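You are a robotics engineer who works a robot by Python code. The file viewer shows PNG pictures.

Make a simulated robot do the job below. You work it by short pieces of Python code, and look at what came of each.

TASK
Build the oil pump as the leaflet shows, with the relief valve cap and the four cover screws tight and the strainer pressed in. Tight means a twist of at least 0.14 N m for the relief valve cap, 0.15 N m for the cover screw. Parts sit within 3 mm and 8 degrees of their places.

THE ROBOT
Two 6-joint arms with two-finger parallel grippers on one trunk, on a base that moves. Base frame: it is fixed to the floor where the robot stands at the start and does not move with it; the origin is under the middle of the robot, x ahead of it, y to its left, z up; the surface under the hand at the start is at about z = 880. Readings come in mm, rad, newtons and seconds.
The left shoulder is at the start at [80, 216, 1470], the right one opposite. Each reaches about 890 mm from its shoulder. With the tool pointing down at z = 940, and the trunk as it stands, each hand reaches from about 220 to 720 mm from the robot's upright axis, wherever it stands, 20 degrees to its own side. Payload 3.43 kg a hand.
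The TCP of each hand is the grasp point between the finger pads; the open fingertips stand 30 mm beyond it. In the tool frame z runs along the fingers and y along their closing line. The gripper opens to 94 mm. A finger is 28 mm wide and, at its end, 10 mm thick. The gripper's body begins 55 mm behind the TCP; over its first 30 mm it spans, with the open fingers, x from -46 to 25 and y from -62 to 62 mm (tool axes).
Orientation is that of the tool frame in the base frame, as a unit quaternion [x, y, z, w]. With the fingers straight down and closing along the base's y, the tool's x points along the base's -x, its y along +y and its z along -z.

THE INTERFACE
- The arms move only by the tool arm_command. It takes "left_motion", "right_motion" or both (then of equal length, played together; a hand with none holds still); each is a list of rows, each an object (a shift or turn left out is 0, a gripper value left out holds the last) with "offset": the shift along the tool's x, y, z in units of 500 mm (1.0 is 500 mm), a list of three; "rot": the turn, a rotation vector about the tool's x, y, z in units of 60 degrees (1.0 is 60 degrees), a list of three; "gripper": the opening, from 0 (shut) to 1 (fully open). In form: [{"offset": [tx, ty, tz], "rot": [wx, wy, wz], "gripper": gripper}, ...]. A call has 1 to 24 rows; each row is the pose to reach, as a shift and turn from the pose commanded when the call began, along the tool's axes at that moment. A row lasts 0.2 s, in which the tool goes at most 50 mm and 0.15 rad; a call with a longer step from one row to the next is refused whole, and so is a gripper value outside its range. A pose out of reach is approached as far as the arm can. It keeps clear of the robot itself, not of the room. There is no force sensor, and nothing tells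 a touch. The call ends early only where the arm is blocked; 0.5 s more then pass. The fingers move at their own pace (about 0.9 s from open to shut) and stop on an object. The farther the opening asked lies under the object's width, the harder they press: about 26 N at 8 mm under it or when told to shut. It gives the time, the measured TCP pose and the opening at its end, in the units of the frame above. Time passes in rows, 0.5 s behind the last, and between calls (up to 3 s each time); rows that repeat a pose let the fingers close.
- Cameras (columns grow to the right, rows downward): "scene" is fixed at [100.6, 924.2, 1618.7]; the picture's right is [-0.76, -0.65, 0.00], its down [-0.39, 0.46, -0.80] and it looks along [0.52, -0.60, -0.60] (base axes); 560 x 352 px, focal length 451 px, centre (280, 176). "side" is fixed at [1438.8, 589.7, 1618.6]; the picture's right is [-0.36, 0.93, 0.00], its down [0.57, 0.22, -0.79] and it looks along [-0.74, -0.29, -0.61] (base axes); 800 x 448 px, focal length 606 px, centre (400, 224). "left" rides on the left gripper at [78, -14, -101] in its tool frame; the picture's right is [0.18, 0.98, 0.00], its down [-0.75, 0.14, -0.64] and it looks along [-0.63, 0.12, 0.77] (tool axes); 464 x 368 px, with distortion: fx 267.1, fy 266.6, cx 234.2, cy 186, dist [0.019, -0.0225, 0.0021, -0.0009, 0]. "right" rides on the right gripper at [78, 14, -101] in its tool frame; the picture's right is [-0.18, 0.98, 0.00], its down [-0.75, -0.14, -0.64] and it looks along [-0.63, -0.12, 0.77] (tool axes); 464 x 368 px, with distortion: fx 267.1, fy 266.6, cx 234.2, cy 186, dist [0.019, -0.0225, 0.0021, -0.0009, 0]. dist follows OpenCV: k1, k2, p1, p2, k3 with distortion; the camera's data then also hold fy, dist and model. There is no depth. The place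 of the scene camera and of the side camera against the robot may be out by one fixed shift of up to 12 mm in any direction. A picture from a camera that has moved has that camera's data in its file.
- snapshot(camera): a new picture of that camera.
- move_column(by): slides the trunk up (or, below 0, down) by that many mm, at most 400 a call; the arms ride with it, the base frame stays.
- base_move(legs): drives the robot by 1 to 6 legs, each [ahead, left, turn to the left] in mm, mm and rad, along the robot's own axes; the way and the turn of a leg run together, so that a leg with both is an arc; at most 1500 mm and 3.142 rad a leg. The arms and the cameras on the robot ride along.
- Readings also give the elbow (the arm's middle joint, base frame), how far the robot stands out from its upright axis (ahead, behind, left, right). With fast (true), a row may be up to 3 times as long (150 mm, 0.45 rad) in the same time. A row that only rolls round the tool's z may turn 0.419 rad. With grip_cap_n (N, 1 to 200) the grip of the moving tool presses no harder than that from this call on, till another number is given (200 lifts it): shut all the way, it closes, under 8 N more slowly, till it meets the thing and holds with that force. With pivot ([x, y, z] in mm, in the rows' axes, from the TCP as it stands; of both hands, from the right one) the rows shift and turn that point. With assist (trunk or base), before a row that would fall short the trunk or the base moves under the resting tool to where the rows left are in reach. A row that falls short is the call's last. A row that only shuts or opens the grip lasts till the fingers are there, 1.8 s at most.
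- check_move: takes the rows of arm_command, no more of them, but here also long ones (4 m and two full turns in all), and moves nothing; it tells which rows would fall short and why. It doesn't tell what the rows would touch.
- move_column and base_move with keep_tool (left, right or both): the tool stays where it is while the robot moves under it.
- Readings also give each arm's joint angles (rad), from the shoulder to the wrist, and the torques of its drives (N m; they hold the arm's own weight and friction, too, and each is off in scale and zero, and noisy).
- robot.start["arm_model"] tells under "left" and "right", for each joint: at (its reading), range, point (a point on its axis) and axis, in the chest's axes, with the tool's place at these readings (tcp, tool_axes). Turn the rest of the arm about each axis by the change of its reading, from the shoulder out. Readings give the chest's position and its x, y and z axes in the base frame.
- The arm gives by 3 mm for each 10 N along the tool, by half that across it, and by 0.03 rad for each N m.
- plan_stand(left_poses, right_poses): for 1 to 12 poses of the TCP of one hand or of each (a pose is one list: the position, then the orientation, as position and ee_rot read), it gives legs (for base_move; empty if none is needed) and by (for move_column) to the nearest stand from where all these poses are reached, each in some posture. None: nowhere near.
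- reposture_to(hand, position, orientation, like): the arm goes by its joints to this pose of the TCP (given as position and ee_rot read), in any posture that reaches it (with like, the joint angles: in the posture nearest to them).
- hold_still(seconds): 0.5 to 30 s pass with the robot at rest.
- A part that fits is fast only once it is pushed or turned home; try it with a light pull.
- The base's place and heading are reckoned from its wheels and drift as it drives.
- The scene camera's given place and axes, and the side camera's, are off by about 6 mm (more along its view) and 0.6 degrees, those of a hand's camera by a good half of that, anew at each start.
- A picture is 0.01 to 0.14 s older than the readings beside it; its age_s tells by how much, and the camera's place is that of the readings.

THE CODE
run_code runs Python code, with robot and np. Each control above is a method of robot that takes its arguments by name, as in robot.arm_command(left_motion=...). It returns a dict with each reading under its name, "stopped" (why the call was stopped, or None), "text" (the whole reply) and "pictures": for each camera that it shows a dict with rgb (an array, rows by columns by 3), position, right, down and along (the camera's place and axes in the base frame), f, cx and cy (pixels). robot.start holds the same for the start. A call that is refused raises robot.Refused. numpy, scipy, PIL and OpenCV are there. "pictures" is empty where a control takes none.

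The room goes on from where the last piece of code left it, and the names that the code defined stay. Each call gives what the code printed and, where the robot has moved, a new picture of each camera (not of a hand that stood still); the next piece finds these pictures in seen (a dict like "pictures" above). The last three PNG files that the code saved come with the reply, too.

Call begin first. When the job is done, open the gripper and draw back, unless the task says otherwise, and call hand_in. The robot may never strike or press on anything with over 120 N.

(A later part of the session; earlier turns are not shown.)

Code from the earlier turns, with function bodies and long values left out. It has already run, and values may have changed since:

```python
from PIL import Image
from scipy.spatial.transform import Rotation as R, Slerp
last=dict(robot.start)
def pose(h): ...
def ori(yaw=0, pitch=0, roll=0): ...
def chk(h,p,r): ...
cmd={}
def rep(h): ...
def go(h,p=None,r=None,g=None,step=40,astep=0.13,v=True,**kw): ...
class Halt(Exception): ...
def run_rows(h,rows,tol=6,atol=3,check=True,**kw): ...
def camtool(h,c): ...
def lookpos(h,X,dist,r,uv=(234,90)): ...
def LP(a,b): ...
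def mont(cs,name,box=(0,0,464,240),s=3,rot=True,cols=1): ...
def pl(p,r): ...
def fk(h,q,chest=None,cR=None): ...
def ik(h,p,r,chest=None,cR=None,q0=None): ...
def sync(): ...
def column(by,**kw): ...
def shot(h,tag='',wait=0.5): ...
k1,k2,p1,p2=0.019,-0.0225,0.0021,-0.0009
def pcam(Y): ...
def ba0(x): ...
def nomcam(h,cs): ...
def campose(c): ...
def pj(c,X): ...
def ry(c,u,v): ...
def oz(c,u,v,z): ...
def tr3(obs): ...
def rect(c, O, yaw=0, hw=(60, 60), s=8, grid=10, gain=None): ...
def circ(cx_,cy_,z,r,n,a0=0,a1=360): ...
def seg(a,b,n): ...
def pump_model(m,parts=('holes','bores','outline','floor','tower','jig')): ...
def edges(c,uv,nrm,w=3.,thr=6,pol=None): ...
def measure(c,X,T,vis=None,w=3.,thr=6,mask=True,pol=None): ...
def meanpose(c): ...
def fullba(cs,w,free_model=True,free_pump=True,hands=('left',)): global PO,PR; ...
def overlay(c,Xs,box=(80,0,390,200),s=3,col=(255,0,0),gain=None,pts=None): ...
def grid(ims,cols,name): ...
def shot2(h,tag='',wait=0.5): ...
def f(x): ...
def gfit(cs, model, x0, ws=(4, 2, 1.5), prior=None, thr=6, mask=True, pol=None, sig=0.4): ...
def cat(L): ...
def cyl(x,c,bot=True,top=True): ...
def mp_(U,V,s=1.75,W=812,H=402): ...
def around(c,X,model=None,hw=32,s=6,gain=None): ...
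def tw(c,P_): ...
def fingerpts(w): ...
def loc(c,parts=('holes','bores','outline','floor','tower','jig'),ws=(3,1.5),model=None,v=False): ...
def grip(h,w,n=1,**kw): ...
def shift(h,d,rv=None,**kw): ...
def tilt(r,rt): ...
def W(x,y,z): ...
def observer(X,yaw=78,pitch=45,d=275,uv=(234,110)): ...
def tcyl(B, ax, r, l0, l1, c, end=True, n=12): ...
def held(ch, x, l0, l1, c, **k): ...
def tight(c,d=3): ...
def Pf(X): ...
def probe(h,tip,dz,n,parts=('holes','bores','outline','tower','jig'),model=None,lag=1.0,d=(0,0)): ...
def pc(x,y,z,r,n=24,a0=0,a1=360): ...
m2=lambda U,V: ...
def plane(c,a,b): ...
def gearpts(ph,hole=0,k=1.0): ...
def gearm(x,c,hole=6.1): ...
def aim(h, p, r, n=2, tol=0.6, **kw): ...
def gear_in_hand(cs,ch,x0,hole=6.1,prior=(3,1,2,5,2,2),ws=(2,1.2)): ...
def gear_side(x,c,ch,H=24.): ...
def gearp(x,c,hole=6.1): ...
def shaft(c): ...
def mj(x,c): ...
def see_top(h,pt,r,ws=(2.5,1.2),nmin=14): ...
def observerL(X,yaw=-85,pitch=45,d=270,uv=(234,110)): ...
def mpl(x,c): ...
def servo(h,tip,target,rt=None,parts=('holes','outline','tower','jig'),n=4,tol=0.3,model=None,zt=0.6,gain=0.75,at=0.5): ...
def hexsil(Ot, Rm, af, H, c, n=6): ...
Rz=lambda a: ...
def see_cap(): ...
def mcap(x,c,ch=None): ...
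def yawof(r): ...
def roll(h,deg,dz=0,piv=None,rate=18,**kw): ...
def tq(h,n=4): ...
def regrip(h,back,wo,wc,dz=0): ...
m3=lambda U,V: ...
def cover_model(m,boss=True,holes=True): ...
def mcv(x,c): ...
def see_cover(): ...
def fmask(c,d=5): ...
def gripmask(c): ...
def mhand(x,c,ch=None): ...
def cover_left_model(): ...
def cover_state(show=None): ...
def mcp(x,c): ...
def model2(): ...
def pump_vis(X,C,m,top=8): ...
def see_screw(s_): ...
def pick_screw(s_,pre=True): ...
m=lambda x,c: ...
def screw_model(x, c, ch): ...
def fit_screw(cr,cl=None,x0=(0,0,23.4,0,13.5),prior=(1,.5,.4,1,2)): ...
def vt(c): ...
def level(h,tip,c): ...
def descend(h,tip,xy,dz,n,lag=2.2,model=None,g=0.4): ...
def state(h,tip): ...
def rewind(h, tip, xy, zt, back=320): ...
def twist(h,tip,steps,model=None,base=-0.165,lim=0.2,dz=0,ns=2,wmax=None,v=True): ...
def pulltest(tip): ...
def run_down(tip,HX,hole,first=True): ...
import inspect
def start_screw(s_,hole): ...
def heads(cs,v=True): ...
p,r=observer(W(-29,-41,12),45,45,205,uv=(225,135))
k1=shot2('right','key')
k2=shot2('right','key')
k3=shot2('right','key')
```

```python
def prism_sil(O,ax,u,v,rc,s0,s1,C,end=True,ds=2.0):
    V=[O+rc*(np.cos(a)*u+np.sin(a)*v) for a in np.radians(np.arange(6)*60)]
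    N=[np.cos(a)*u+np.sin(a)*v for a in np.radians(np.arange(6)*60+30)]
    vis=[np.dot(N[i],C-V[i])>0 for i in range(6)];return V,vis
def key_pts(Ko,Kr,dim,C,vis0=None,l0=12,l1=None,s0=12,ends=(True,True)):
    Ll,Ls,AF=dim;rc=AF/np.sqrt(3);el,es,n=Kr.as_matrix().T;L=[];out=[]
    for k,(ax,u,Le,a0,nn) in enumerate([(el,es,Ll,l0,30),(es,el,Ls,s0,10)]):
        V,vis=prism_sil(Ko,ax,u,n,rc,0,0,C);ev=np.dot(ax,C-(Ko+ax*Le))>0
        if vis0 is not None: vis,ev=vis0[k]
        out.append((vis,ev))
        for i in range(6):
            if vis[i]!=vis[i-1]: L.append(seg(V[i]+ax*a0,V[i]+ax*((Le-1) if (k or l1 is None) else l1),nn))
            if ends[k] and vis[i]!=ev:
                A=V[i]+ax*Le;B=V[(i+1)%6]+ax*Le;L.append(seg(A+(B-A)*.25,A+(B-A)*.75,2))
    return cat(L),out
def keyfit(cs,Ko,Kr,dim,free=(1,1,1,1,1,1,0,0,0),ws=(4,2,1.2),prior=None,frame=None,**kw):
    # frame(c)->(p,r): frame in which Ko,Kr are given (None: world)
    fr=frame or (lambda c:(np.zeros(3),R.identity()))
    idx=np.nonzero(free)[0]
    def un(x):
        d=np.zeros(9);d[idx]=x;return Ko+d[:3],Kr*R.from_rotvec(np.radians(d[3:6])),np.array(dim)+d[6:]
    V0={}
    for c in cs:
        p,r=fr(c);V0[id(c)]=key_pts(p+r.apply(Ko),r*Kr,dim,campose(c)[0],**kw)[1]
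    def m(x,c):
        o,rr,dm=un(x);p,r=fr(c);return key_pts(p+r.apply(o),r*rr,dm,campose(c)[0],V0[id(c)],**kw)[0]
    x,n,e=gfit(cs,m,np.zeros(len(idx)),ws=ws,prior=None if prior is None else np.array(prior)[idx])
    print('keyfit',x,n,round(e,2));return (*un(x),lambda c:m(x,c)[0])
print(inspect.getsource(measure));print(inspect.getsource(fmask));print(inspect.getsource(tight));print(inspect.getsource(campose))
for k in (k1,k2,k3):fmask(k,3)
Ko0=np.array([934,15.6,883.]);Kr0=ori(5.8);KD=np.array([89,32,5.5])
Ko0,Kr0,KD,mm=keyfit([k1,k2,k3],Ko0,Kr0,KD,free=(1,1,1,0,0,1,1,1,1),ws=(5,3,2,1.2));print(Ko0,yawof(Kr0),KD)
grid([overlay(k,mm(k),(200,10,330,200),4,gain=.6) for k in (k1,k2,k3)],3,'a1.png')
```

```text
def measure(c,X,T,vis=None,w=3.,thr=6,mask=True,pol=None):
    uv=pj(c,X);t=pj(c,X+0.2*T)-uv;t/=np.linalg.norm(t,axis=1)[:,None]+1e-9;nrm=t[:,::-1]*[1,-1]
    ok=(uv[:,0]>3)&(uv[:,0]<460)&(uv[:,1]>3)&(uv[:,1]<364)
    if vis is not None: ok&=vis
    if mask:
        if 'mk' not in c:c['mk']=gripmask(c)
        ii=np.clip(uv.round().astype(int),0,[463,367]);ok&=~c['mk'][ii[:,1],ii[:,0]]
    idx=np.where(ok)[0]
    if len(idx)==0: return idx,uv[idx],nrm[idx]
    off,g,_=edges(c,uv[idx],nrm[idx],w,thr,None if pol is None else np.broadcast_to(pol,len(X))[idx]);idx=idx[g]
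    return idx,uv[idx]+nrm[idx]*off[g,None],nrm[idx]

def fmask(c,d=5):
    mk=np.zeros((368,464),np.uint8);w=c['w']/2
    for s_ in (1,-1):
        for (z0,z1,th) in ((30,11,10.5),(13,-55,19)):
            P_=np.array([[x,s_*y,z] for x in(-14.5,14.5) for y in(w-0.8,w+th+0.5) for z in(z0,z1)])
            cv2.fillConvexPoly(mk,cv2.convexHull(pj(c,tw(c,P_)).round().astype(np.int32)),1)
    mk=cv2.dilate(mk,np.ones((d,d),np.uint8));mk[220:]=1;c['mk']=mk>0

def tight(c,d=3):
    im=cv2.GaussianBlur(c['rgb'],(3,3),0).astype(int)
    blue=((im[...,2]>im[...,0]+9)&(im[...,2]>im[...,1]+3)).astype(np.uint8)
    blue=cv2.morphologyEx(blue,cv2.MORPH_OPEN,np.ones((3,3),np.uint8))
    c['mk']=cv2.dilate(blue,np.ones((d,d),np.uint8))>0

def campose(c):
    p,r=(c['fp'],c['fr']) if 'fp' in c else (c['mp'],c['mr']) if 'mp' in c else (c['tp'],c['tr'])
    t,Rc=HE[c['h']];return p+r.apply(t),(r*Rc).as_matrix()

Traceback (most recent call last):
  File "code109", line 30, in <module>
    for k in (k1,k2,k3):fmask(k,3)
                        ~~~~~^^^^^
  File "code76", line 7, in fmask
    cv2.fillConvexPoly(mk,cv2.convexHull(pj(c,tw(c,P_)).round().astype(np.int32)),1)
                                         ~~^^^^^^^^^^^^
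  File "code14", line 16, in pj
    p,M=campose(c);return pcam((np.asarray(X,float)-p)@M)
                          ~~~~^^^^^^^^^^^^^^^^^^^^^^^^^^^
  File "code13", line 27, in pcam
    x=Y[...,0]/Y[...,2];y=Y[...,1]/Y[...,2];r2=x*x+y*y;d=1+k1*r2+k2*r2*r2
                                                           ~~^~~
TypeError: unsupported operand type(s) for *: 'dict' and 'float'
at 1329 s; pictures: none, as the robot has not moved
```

```python
KP=[k1,k2,k3];k1,k2,k3=0.019,-0.0225,0.0
print(p1,p2)
for k in KP:fmask(k,3)
Ko0=np.array([934,15.6,883.]);Kr0=ori(5.8);KD=np.array([89,32,5.5])
Ko0,Kr0,KD,mm=keyfit(KP,Ko0,Kr0,KD,free=(1,1,1,0,0,1,1,1,1),ws=(5,3,2,1.2));print(Ko0,yawof(Kr0),KD)
grid([overlay(k,mm(k),(200,10,330,200),4,gain=.6) for k in KP],3,'a1.png')
```

```text
0.0021 -0.0009
keyfit [ 2.52 -1.24  0.66  0.31  2.33  0.27  0.28] 266 0.2
[936.52  14.36 883.66] 5.488147110541788 [91.33 32.27  5.78]
at 1329 s; pictures: a1.png
```

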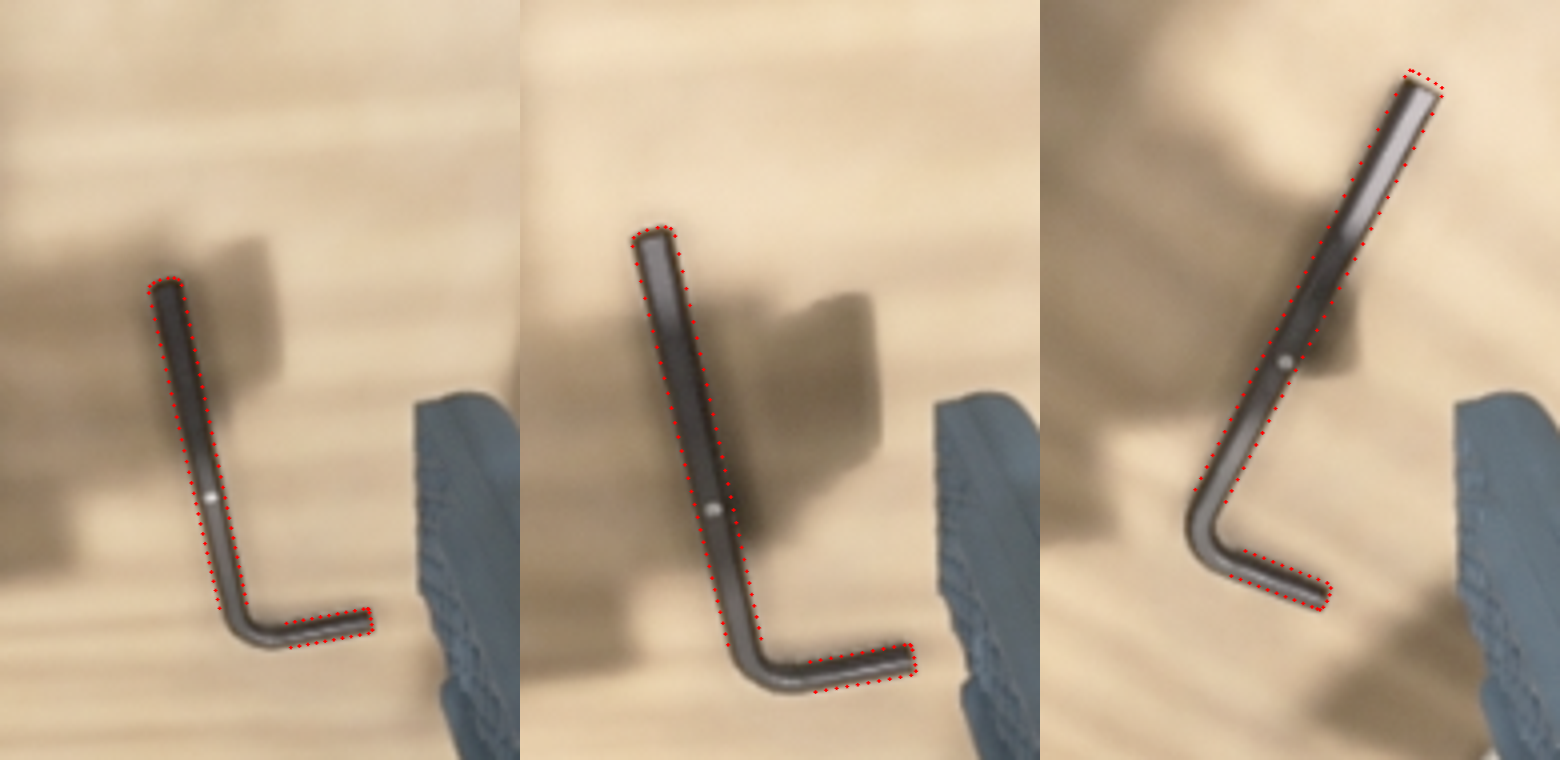

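```python
KD=np.array([90.7,32.3,5.8]);KEY0=(Ko0.copy(),Kr0)
# key frame -> tool frames
RK_R=R.from_matrix(np.array([[-1,0,0],[0,-1,0],[0,0,1.]]).T)   # columns: right tool axes in key frame
RK_L=R.from_matrix(np.array([[-1,0,0],[0,0,1],[0,1,0.]]).T)
def right_from_key(Ko,Kr,gl=62,gz=27.5): rr=Kr*RK_R;return Ko-rr.apply([gl,0,gz]),rr
def left_from_key(Ko,Kr,gx=7,gz=21): rr=Kr*RK_L;return Ko-rr.apply([gx,0,gz]),rr
def hkey(a=45,yaw=0,pit=0):
    a=np.radians(a);n_=np.array([0,np.sin(a),-np.cos(a)]);el=np.array([1.,0,0]);es=np.cross(n_,el)
    return R.from_euler('z',yaw,degrees=True)*R.from_euler('y',-pit,degrees=True)*R.from_matrix(np.array([el,es,n_]).T)
pp,rr=right_from_key(*KEY0);print(pp,yawof(rr),ik('right',pp,rr,q0=[.2,.6,0,.7,0,-1.3,2.9]))
for Ko in ([640,330,1010],[640,400,1030],[660,280,1000]):
  for a,yw,pit in ((45,0,0),(45,6,15),(35,6,15)):
    Kr=hkey(a,yw,pit);qR,eR=ik('right',*right_from_key(np.array(Ko),Kr));qL,eL=ik('left',*left_from_key(np.array(Ko),Kr))
    print(Ko,a,yw,pit,'R',qR,round(eR,1),'L',qL,round(eL,1))
```

```text
[874.8    8.43 911.16] -174.51185288945823 (array([ 0.19,  0.7 ,  0.56, -0.  , -1.26,  2.97]), np.float64(7.775447701355243e-10))
[640, 330, 1010] 45 0 0 R [-0.18  0.11  1.67  0.75 -1.52  0.35] 0.0 L [-0.08  0.04  1.74  0.8  -1.73  0.13] 0.0
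[640, 330, 1010] 45 6 15 R [-0.21  0.05  1.78  0.72 -1.42  0.15] 0.0 L [-0.09 -0.12  1.9   0.76 -1.47  0.03] 0.0
[640, 330, 1010] 35 6 15 R [-0.3   0.06  1.84  0.51 -1.48  0.28] 0.0 L [-0.01 -0.1   1.79  0.96 -1.48 -0.11] 0.0
[640, 400, 1030] 45 0 0 R [-0.34  0.19  1.63  0.7  -1.45  0.5 ] 0.0 L [ 0.1   0.07  1.77  0.82 -1.91  0.05] 0.0
[640, 400, 1030] 45 6 15 R [-0.38  0.13  1.74  0.65 -1.36  0.3 ] 0.0 L [ 0.13 -0.09  1.93  0.82 -1.67 -0.08] 0.0
[640, 400, 1030] 35 6 15 R [-0.46  0.16  1.78  0.44 -1.44  0.43] 0.0 L [ 0.2  -0.06  1.81  0.99 -1.69 -0.18] 0.0
[660, 280, 1000] 45 0 0 R [-0.05  0.13  1.61  0.77 -1.58  0.23] 0.0 L [-0.21  0.1   1.64  0.78 -1.61  0.19] 0.0
[660, 280, 1000] 45 6 15 R [-0.07  0.06  1.73  0.77 -1.49  0.02] 0.0 L [-0.24 -0.06  1.8   0.72 -1.35  0.11] 0.0
[660, 280, 1000] 35 6 15 R [-0.15  0.06  1.81  0.56 -1.52  0.15] 0.0 L [-0.17 -0.05  1.71  0.94 -1.34 -0.05] 0.0
at 1329 s; pictures: none, as the robot has not moved
```

```python
go('right',[850,-45,1000],ori(0),g=22/94,v=False)
roll('right',-173.5,rate=15);rep('right')
pp,rr=right_from_key(*KEY0);rr=ori(-173.5)
go('right',pp+[0,0,85],rr,step=20,v=False);go('right',pp+[0,0,30],rr,step=15)
def see_key(Ko,Kr,free=(1,1,0,0,0,1,0,0,0),ws=(5,3,2,1.2),**kw):
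    c=shot2('right','key');fmask(c,3);o,r_,_,mm=keyfit([c],Ko,Kr,KD,free=free,ws=ws,**kw)
    t=c['mr'].inv().apply(o-c['mp']);print('key',o,yawof(r_),'in tool',t,'dyaw',tilt(r_*RK_R,c['mr']))
    Image.fromarray(overlay(c,mm(c),(110,0,360,200),4.5,gain=.6)).save('a1.png');return c,o,r_,t
c,o,r_,t=see_key(*KEY0)
```

```text
right at [ 845.5  -44.7 1003. ] err [-4.5  0.3  3. ] aerr [0.11 0.01 0.04] w 21.9 q [0.293, 0.524, 0.0, 1.176, 0.002, -1.7, 2.845] t 1333.6
right at [872.2   8.1 942.6] err [-2.6  -0.33  1.44] aerr [0.11 0.01 0.27] w 21.9 q [0.188, 0.616, 0.0, 0.831, 0.002, -1.449, 2.944] t 1336.1
keyfit [-0.15  0.9   0.03] 78 0.14
key [936.37  15.26 883.66] 5.461765241033601 in tool [65.98  1.46 60.02] dyaw [-0.1   0.01 -1.24]
at 1337 s; pictures: scene, right, side, a1.png
```

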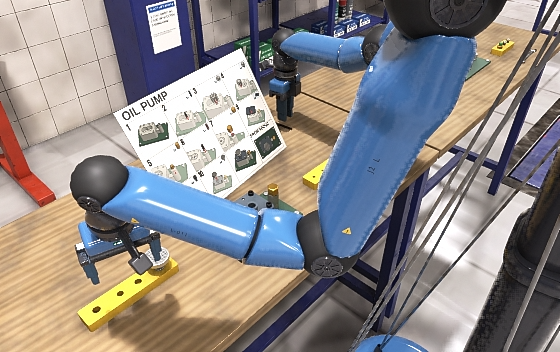

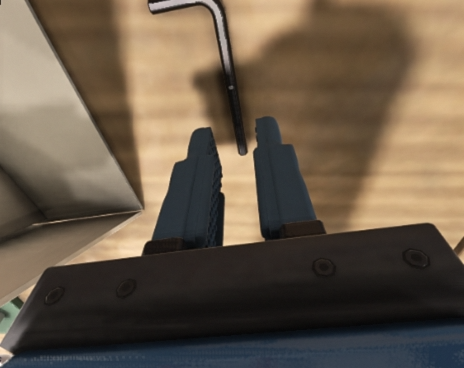

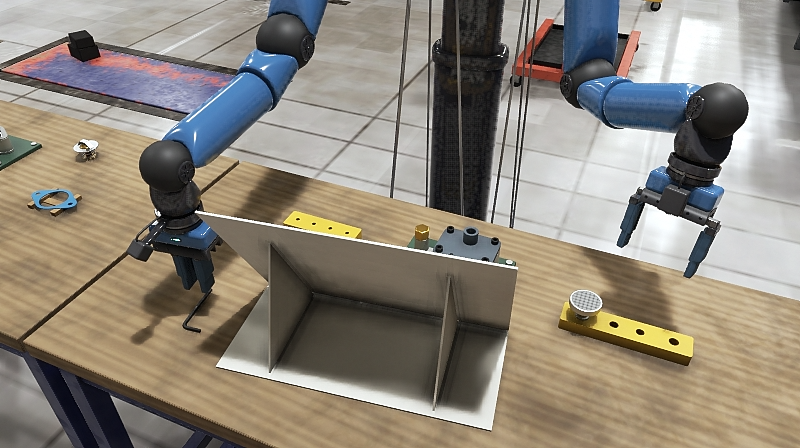

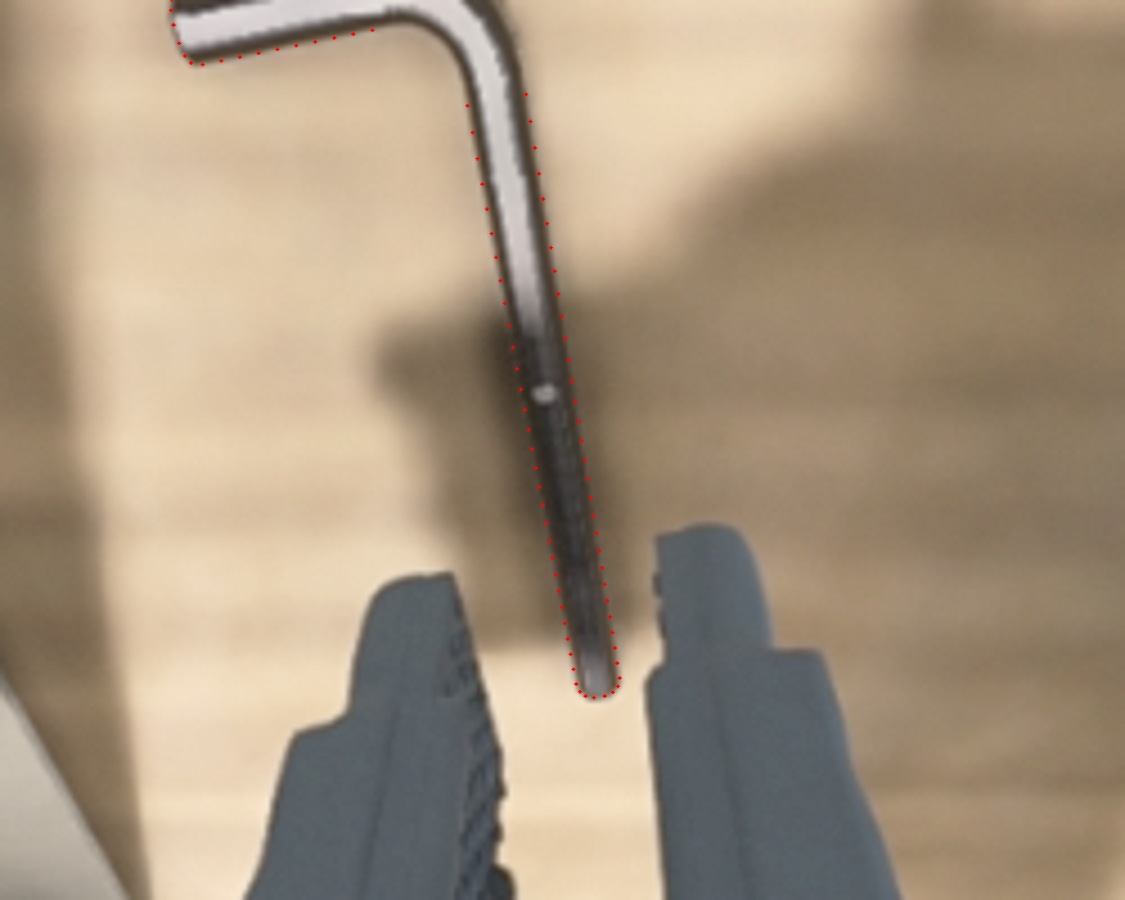

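```python
KP.append(c);o,r_,dm,mm=keyfit(KP,*KEY0,KD,free=(1,1,1,0,0,1,1,1,1));print(o,dm)
c,o,r_,t=see_key(*KEY0)
go('right',None,ori(yawof(cmd['right'][1])-1.1),v=False)
c,o,r_,t=see_key(*KEY0)
shift('right',cmd['right'][1].apply(t-[58,0,35]),step=8,v=False)
for i in range(2):
    c,o,r_,t=see_key(*KEY0);e=t-[58,0,31]
    shift('right',cmd['right'][1].apply(e*0.8),step=8,v=False)
for i in range(5):
    c,o,r_,t=see_key(*KEY0);print('  z',c['mp'][2].round(2),'cmd',cmd['right'][0][2].round(2),last['right_joint torques'])
    if t[2]<27.9:break
    shift('right',[0,0,-1],v=False)
```

```text
keyfit [-0.04 -0.06  0.01  0.08  0.56  0.11 -0.02] 325 0.23
[936.48  14.3  883.67] [91.26 32.41  5.78]
keyfit [-0.1   0.87  0.02] 78 0.13
key [936.42  15.23 883.66] 5.471884792255505 in tool [66.07  1.5  60.02] dyaw [-0.1   0.01 -1.23]
keyfit [0.43 0.83 0.05] 76 0.14
key [936.95  15.19 883.66] 5.4412648244555095 in tool [65.89  0.32 59.16] dyaw [-0.15  0.07 -0.21]
keyfit [ 0.33  1.75 -0.06] 80 0.17
key [936.85  16.11 883.66] 5.552789698234592 in tool [58.74  0.4  37.29] dyaw [-0.18  0.04 -0.19]
keyfit [-0.59  1.73  0.03] 77 0.17
key [935.93  16.09 883.66] 5.454741539426372 in tool [57.92 -0.46 31.93] dyaw [-0.17 -0.02 -0.2 ]
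keyfit [-0.76  0.89  0.07] 79 0.16
key [935.76  15.25 883.66] 5.41706617808434 in tool [57.87  0.84 30.37] dyaw [-0.15 -0.02 -0.24]
  z 914.03 cmd 911.23 [-0.21, 18.82, -0.22, 4.85, 0.05, 0.01, -0.12]
keyfit [-0.06  1.66  0.09] 79 0.2
key [936.46  16.02 883.66] 5.395792705117955 in tool [57.56  0.89 29.63] dyaw [-0.15  0.02 -0.23]
  z 913.26 cmd 910.23 [-0.54, 19.54, 0.1, 5.05, 0.02, -0.08, -0.18]
keyfit [-0.11  0.5   0.03] 79 0.21
key [936.41  14.86 883.66] 5.4554101124243894 in tool [57.27  0.84 29.17] dyaw [-0.19 -0.02 -0.21]
  z 912.84 cmd 909.23 [-0.23, 19.76, -0.34, 4.65, 0.04, -0.1, -0.16]
keyfit [0.09 0.83 0.06] 81 0.21
key [936.61  15.19 883.66] 5.4233283077721515 in tool [57.83  0.27 27.95] dyaw [-0.18  0.05 -0.21]
  z 911.54 cmd 908.23 [-1.1, 19.41, -0.49, 4.94, 0.05, -0.03, -0.1]
keyfit [-0.95  1.84  0.04] 79 0.26
key [935.57  16.2  883.66] 5.444927294534129 in tool [57.56  0.25 26.63] dyaw [-0.18  0.01 -0.24]
  z 910.27 cmd 907.23 [-0.43, 19.51, -0.14, 4.44, 0.03, -0.01, -0.18]
at 1346 s; pictures: scene, right, side, a1.png
```

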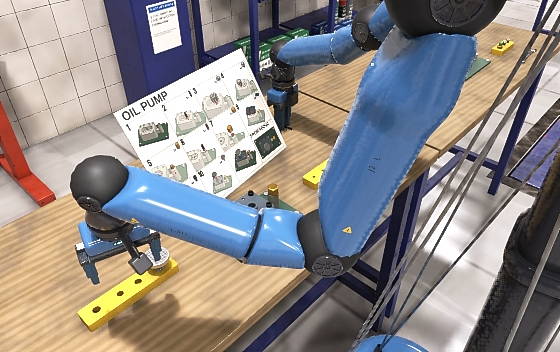

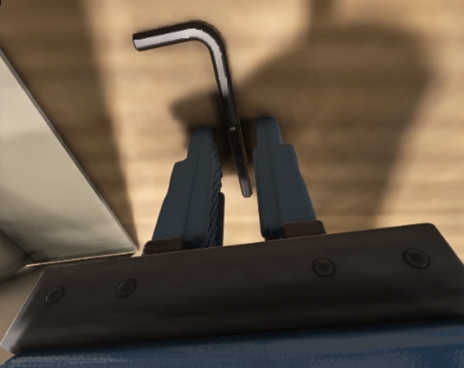

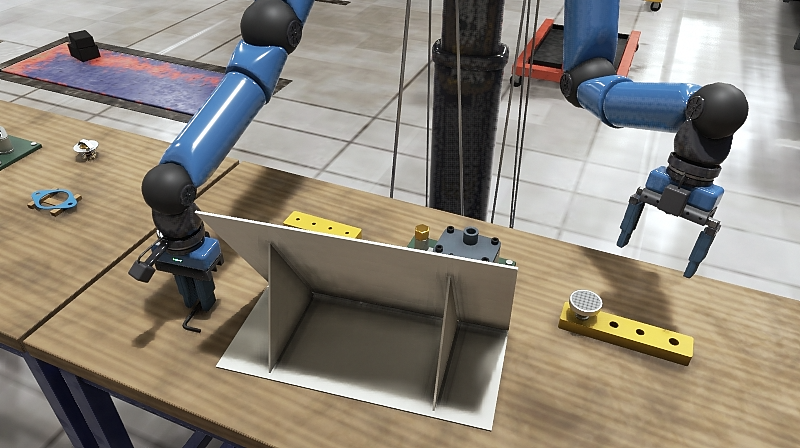

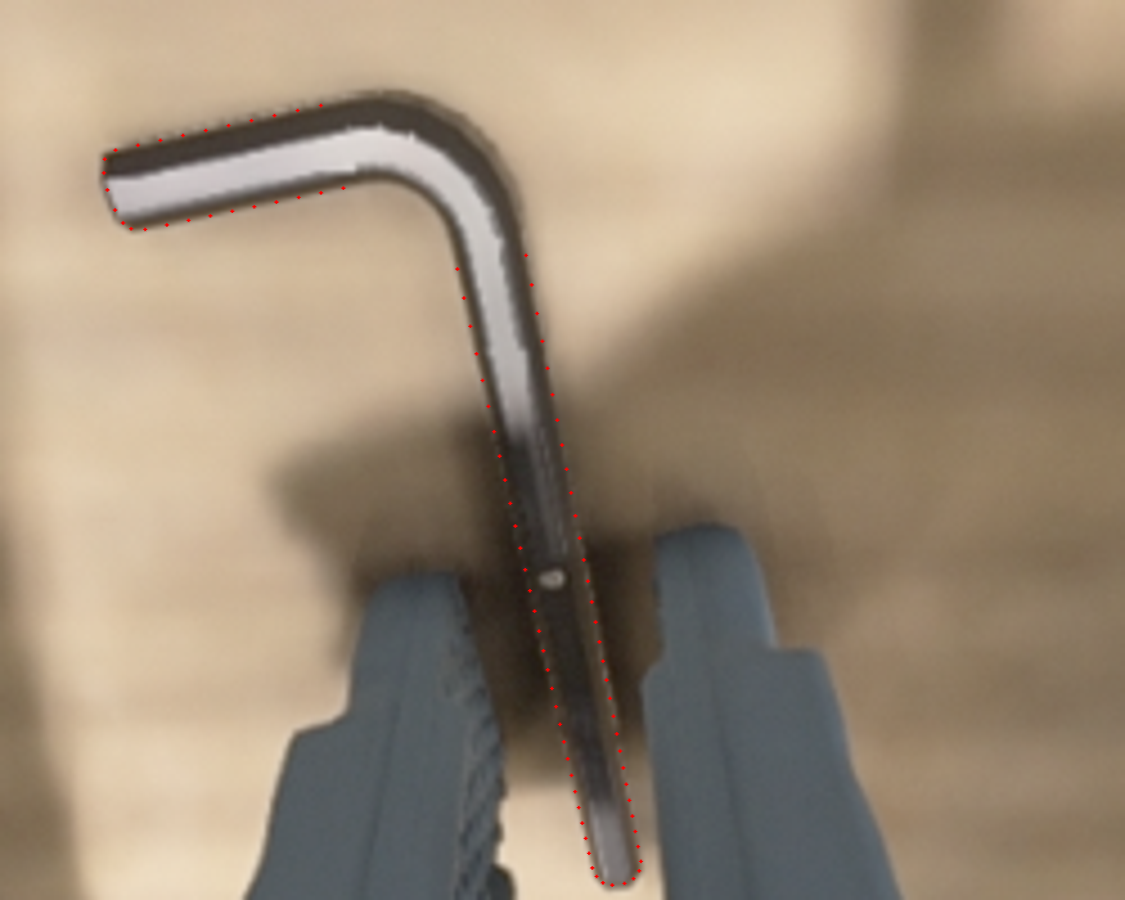

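```python
print(grip('right',11),grip('right',0));KPICK=(cmd['right'][0].copy(),cmd['right'][1],pose('right'))
toolf=lambda c:(c['mp'],c['mr'])
def key_in_right(Ko=None,Kr=None,name='a1.png',prior=(5,.4,1.5,30,5,1,1,1,1)):
    c=shot2('right','key');fmask(c,3)
    Ko=np.array([57.6,0,26.8]) if Ko is None else Ko;Kr=RK_R.inv() if Kr is None else Kr
    o,r_,_,mm=keyfit([c],Ko,Kr,KD,ws=(5,3,2,1.2),frame=toolf,prior=prior,l1=42,ends=(False,True))
    print('in tool',o,np.degrees((RK_R*r_).as_rotvec()),'w',c['w'])
    return c,o,r_,overlay(c,mm(c),(110,0,330,200),3.5,gain=.6)
c,o,r_,im1=key_in_right()
shift('right',[0,0,15],step=4,v=False)
c,o,r_,im2=key_in_right(o,r_);grid([im1,im2],2,'a1.png')
```

```text
10.5 5.9
keyfit [-0.28  0.38 -0.03 -1.86 -1.09  0.47] 72 0.07
in tool [57.32  0.38 26.77] [-1.86 -1.09  0.47] w 5.9
keyfit [-0.22 -0.18 -0.16  0.78 -9.36  0.24] 92 0.15
in tool [57.1   0.2  26.61] [ -1.04 -10.44   0.87] w 5.9
at 1349 s; pictures: scene, right, side, a1.png
```

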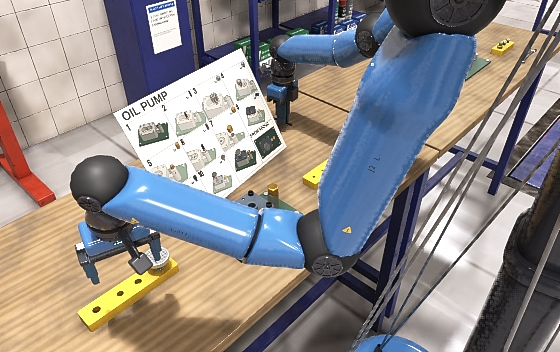

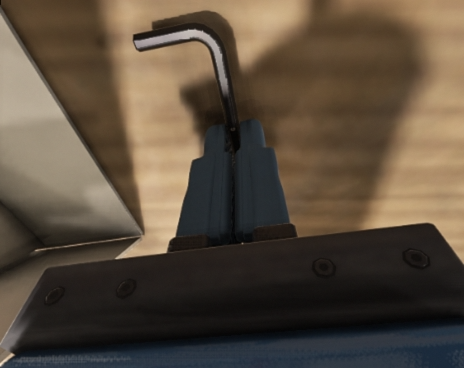

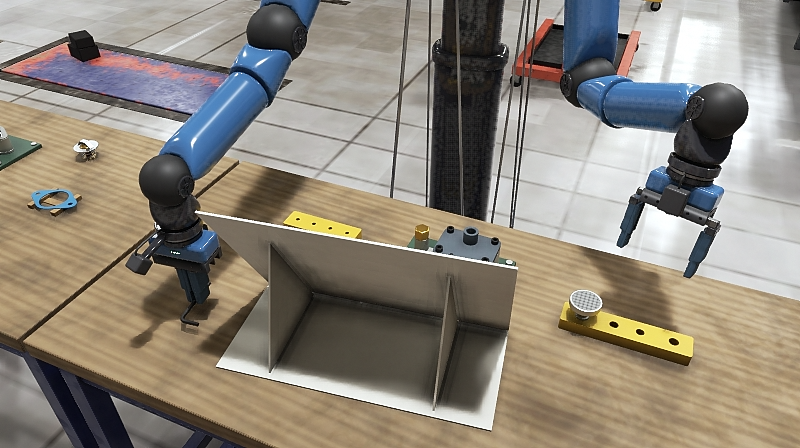

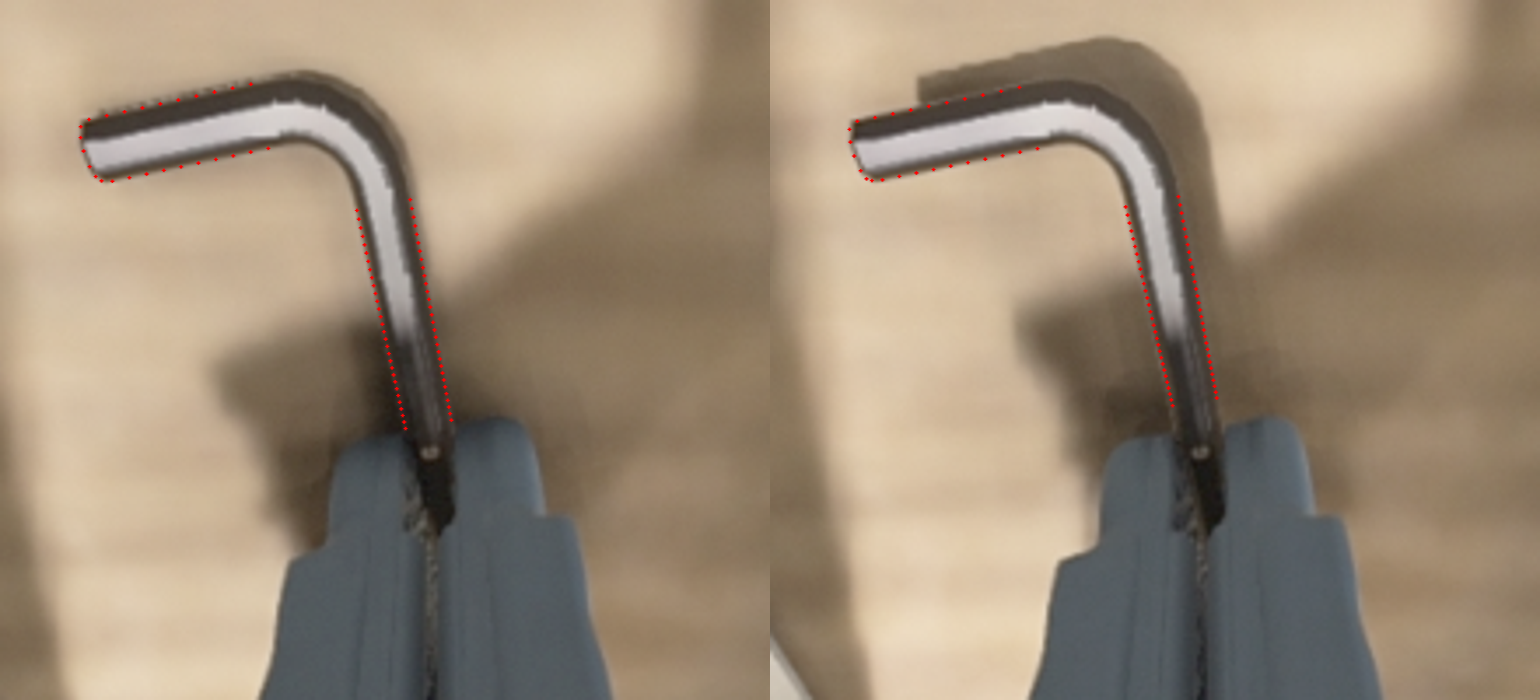

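```python
shift('right',[0,0,70],step=20,v=False)
go('right',[850,-45,1000],None,step=25,v=False);roll('right',173.5+1.1,rate=12);rep('right')
go('right',[680,0,1020],ori(0),step=30,v=False)
go('right',[680,200,1030],ori(0),step=30,v=False)
HK=(np.array([640,340,1025.]),hkey(45,6,8))
pR,rR=right_from_key(*HK,gl=57.3,gz=26.8);go('right',pR,rR,step=25,astep=0.1)
pL,rL=left_from_key(*HK)
go('left',[640,560,1045],ori(-10,10),g=40/94,v=False)
go('left',pL-rL.apply([0,0,75]),rL,step=25,astep=0.1)
print(chk('left',pL,rL))
cL=shot2('left','key');cR=shot2('right','key')
```

```text
right at [ 846.3  -44.7 1003.1] err [-3.7  0.3  3.1] aerr [-0.23  0.11 -0.11] w 5.9 q [0.29, 0.525, 0.0, 1.169, -0.003, -1.695, -0.182] t 1355.4
right at [ 693.   328.6 1055. ] err [-2.79  1.79  3.26] aerr [-0.07 -0.16  0.19] w 5.9 q [-0.232, 0.098, 0.0, 1.761, 0.728, -1.52, 0.267] t 1361.2
left at [ 630.3  406.5 1092.2] err [-0.1  -0.75 -1.  ] aerr [ 0.12 -0.03 -0.17] w 39.5 q [0.099, -0.038, 0.0, 2.04, 0.831, -1.847, 0.14] t 1365.3
every row is in reach
at 1366 s; pictures: scene, right, left, side
```

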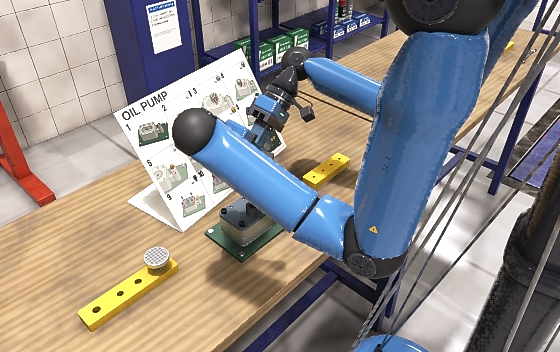

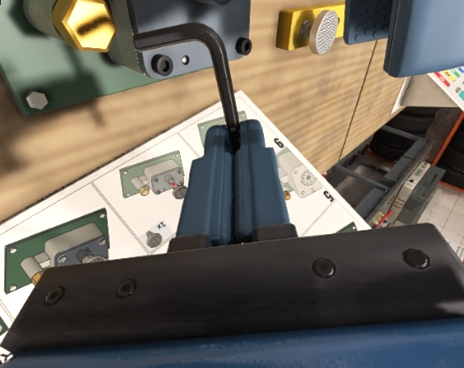

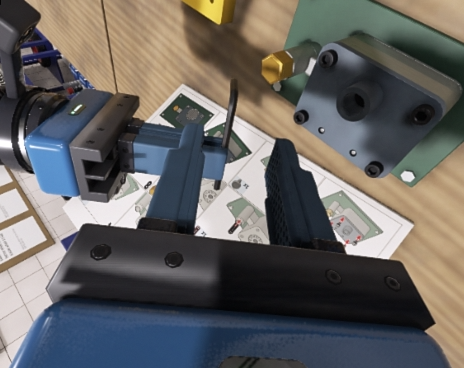

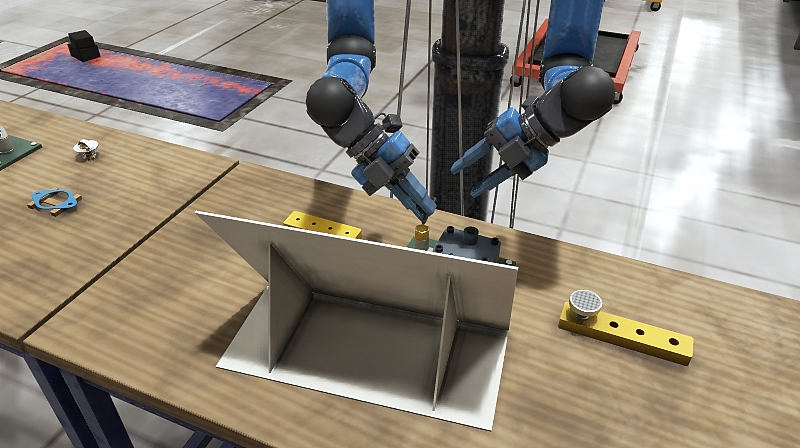

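```python
KR=(np.array([57.3,0.2,26.8]),RK_R.inv()*R.from_rotvec(np.radians([-1.4,-0.5,0.5])))
def key_vs_left(prior=(1.5,1.5,1.5,3,2,.5,1,1,1),ws=(4,2.5,1.2),l1=80):
    cL=shot2('left','key');cR=shot2('right','key',0);fmask(cL,3);fmask(cR,3)
    o=cR['mp']+cR['mr'].apply(KR[0]);r_=cR['mr']*KR[1]
    o2,r2,_,mm=keyfit([cL],o,r_,KD,ws=ws,prior=prior,l1=l1,ends=(l1>70,True))
    def sh(o,r_): return cL['mr'].inv().apply(o-cL['mp']),np.degrees((cL['mr'].inv()*r_*RK_L).as_rotvec())
    print('by poses',*sh(o,r_),' by left cam',*sh(o2,r2))
    X0=key_pts(o,r_,KD,campose(cR)[0],l1=42,ends=(False,True))[0][0]
    grid([overlay(cL,mm(cL),(150,40,330,230),4,gain=.6),overlay(cR,X0,(110,0,330,190),4,gain=.6)],2,'a1.png')
    return cL,cR,sh(o2,r2),sh(o,r_)
go('left',pL-rL.apply([0,0,25]),rL,g=30/94,step=10)
cL,cR,A1,A0=key_vs_left()
```

```text
left at [ 638.9  373.4 1058. ] err [-0.09  0.8  -0.18] aerr [ 0.27  0.15 -0.36] w 30.0 q [-0.007, -0.054, 0.0, 1.946, 0.789, -1.702, 0.129] t 1367.8
keyfit [-0.25 -0.07 -0.69  1.73 -0.21 -2.93] 77 0.15
by poses [ 9.37 -2.95 43.43] [ 1.64  0.1  -0.63]  by left cam [ 9.72 -2.52 43.92] [-0.11 -2.81 -0.88]
at 1368 s; pictures: scene, left, side, a1.png
```

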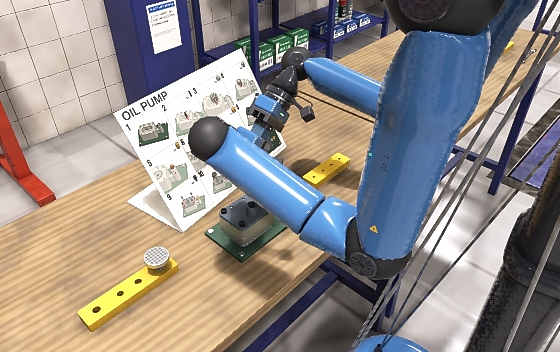

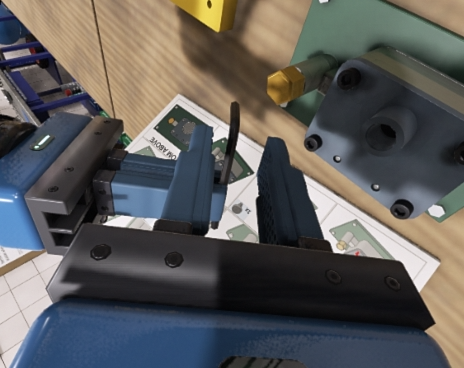

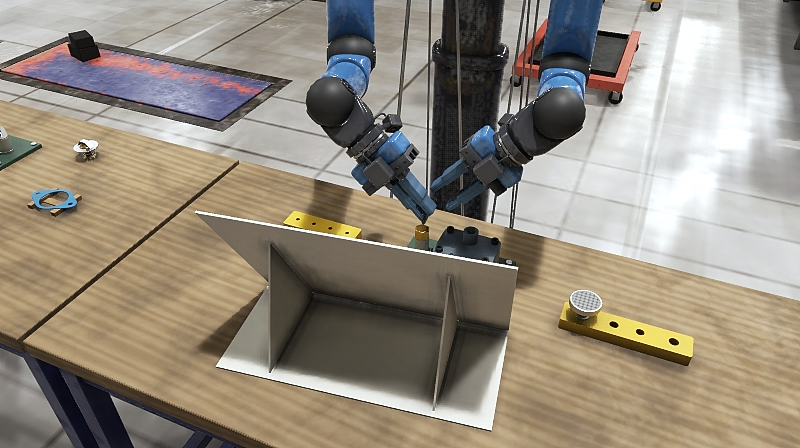

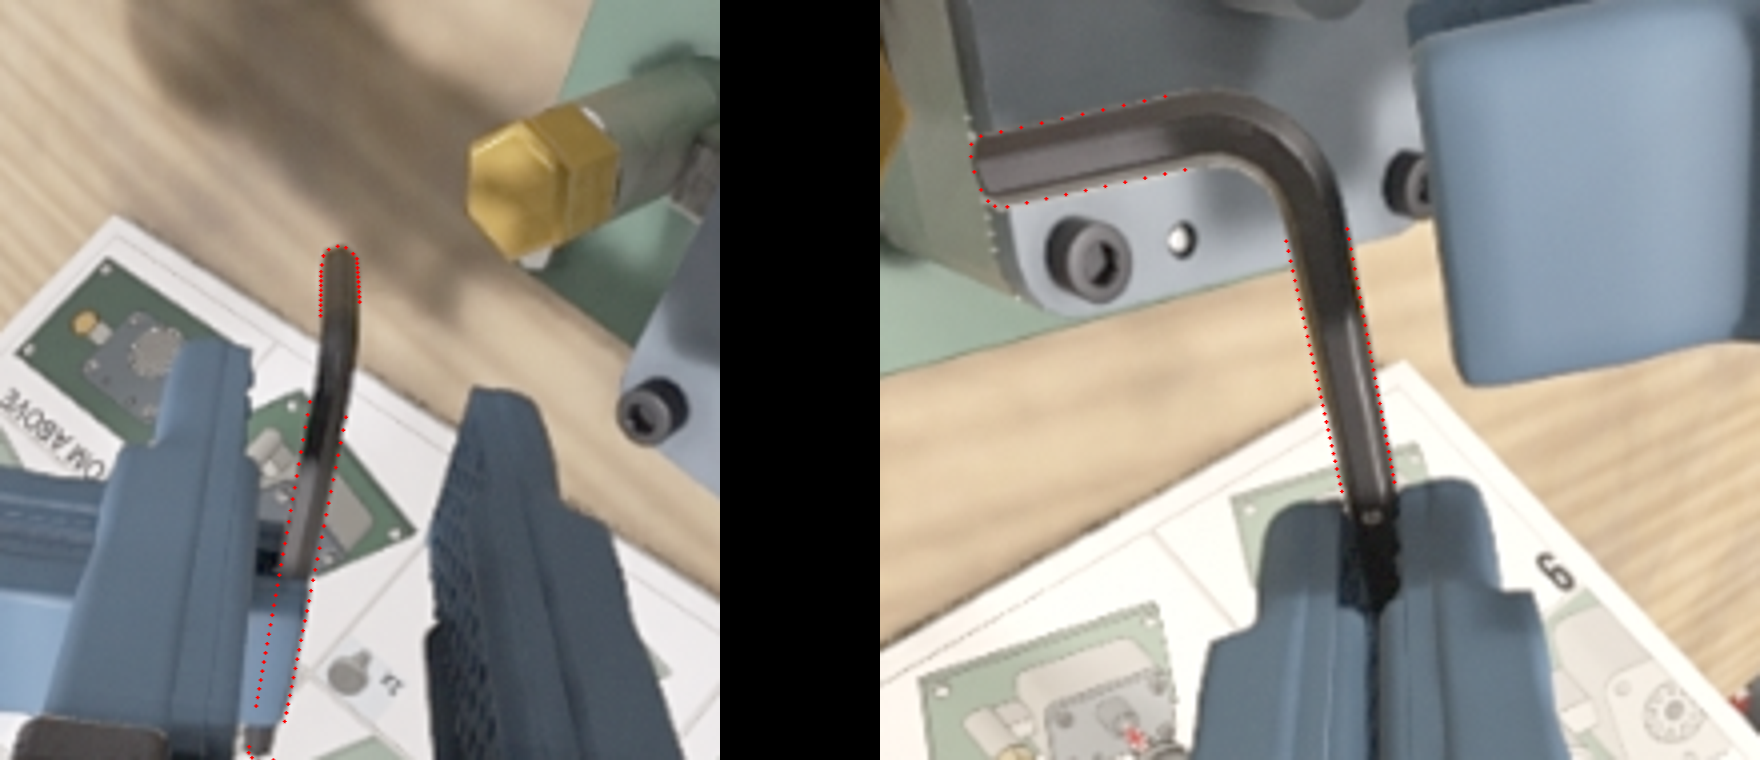

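```python
KLt=np.array([7,0,19.5])
e=(A1[0]+A0[0])/2-KLt;e[1]=A1[0][1]
shift('left',cmd['left'][1].apply(e),g=18/94,step=6,v=False)
for i in range(3):
    cL,cR,A1,A0=key_vs_left(l1=38,prior=(1.5,1.5,1.5,1,1,.3,1,1,1));e=(A1[0]+A0[0])/2-KLt;e[1]=A1[0][1]
    if abs(e[1])<0.4 and np.abs(e).max()<1:break
    shift('left',cmd['left'][1].apply(e*0.7),step=6,v=False)
```

```text
keyfit [ 3.32 -1.5  -2.09  1.01  0.21  0.08] 83 0.13
by poses [ 7.45  0.45 19.33] [ 1.66  0.12 -0.64]  by left cam [ 4.62  0.92 22.39] [ 0.65  0.2  -0.43]
keyfit [ 3.64 -2.19 -3.43  1.04  0.14  0.07] 80 0.1
by poses [ 7.49 -0.16 17.72] [ 1.7   0.1  -0.61]  by left cam [ 4.58  0.75 22.26] [ 0.66  0.17 -0.47]
keyfit [ 2.87 -1.11 -1.74  1.23  0.46  0.07] 73 0.09
by poses [ 8.93 -0.75 18.03] [ 1.67  0.13 -0.64]  by left cam [ 6.46 -0.26 20.5 ] [ 0.44  0.21 -0.18]
at 1372 s; pictures: scene, left, side, a1.png
```

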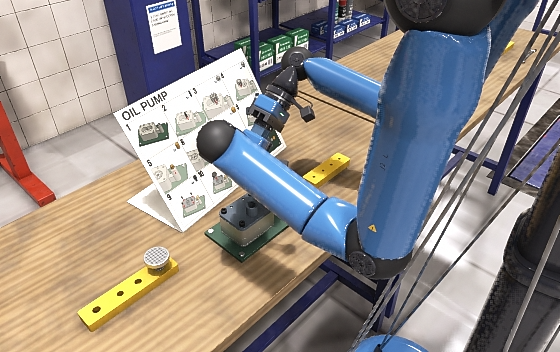

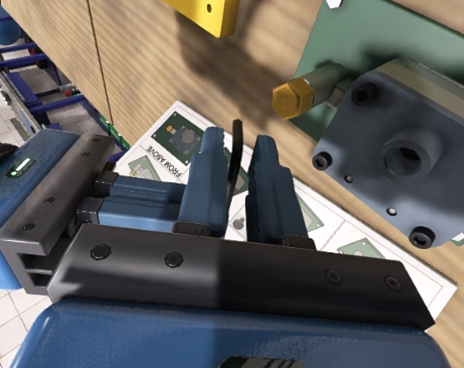

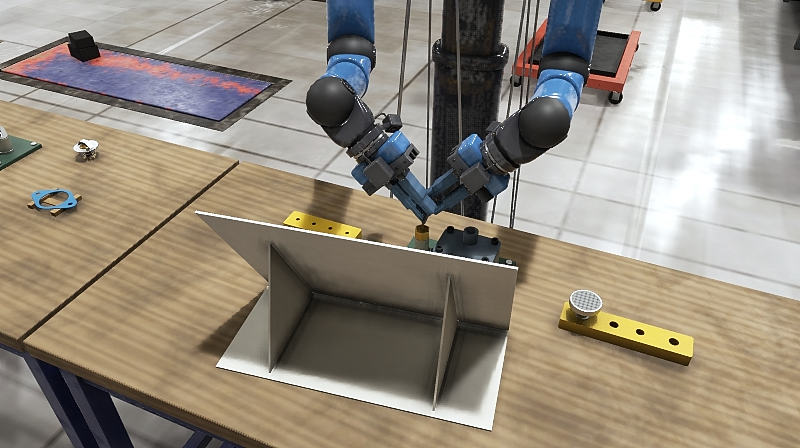

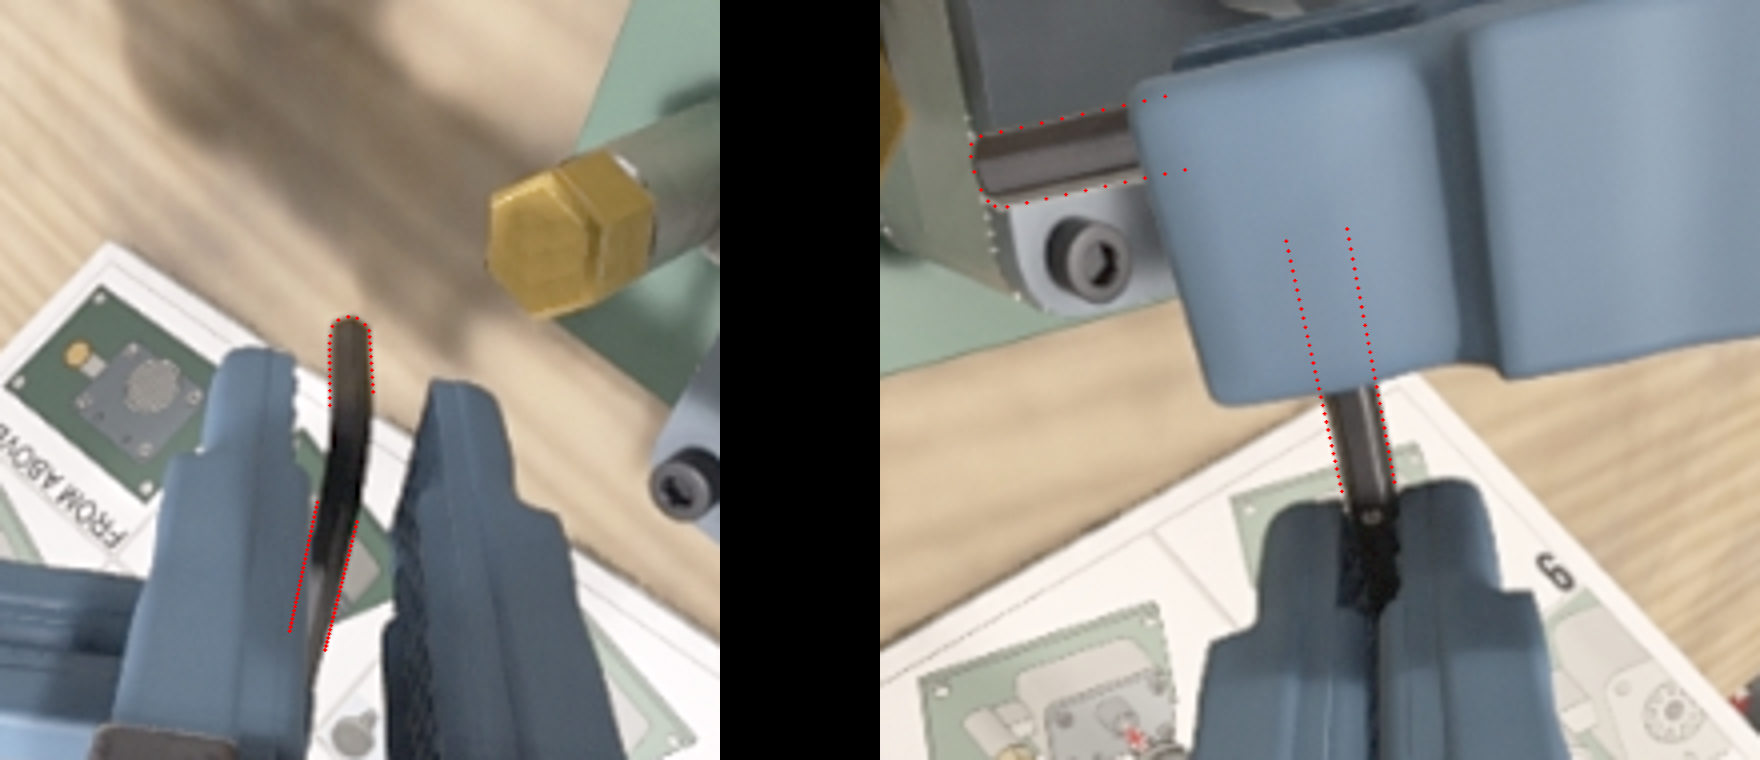

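```python
print(grip('left',10),grip('left',0));HO=dict(L=cmd['left'],R=cmd['right'])
if not 3.5<last['left_width']<7: raise Halt('no grip')
cL,cR,A1,A0=key_vs_left(l1=38,prior=(.5,.5,.5,1,1,.3,1,1,1))
print(grip('right',24));shift('right',cmd['right'][1].apply([0,0,-25]),step=6,v=False)
print(last['left_width']);cL=shot2('left','key');cR=shot2('right','key',0)
KL=(A0[0]*[1,0,1],RK_L.inv())
def kl_pts(cL,c,K=None,**kw):
    K=K or KL;p,r=(cL['fp'],cL['fr']) if 'fp' in cL else (cL['mp'],cL['mr']);return key_pts(p+r.apply(K[0]),r*K[1],KD,campose(c)[0],**kw)[0][0]
grid([overlay(cL,kl_pts(cL,cL),(150,40,330,230),4,gain=.6),overlay(cR,kl_pts(cL,cR),(110,0,330,190),4,gain=.6)],2,'a1.png')
```

```text
9.4 5.5
keyfit [ 1.46  0.37 -0.04  2.99  0.   -0.04] 17 0.05
by poses [ 8.85 -0.78 19.25] [ 1.62  0.03 -0.67]  by left cam [ 7.38 -0.46 19.27] [-1.37  0.01 -0.67]
23.9
5.5
at 1377 s; pictures: scene, right, left, side, a1.png
```

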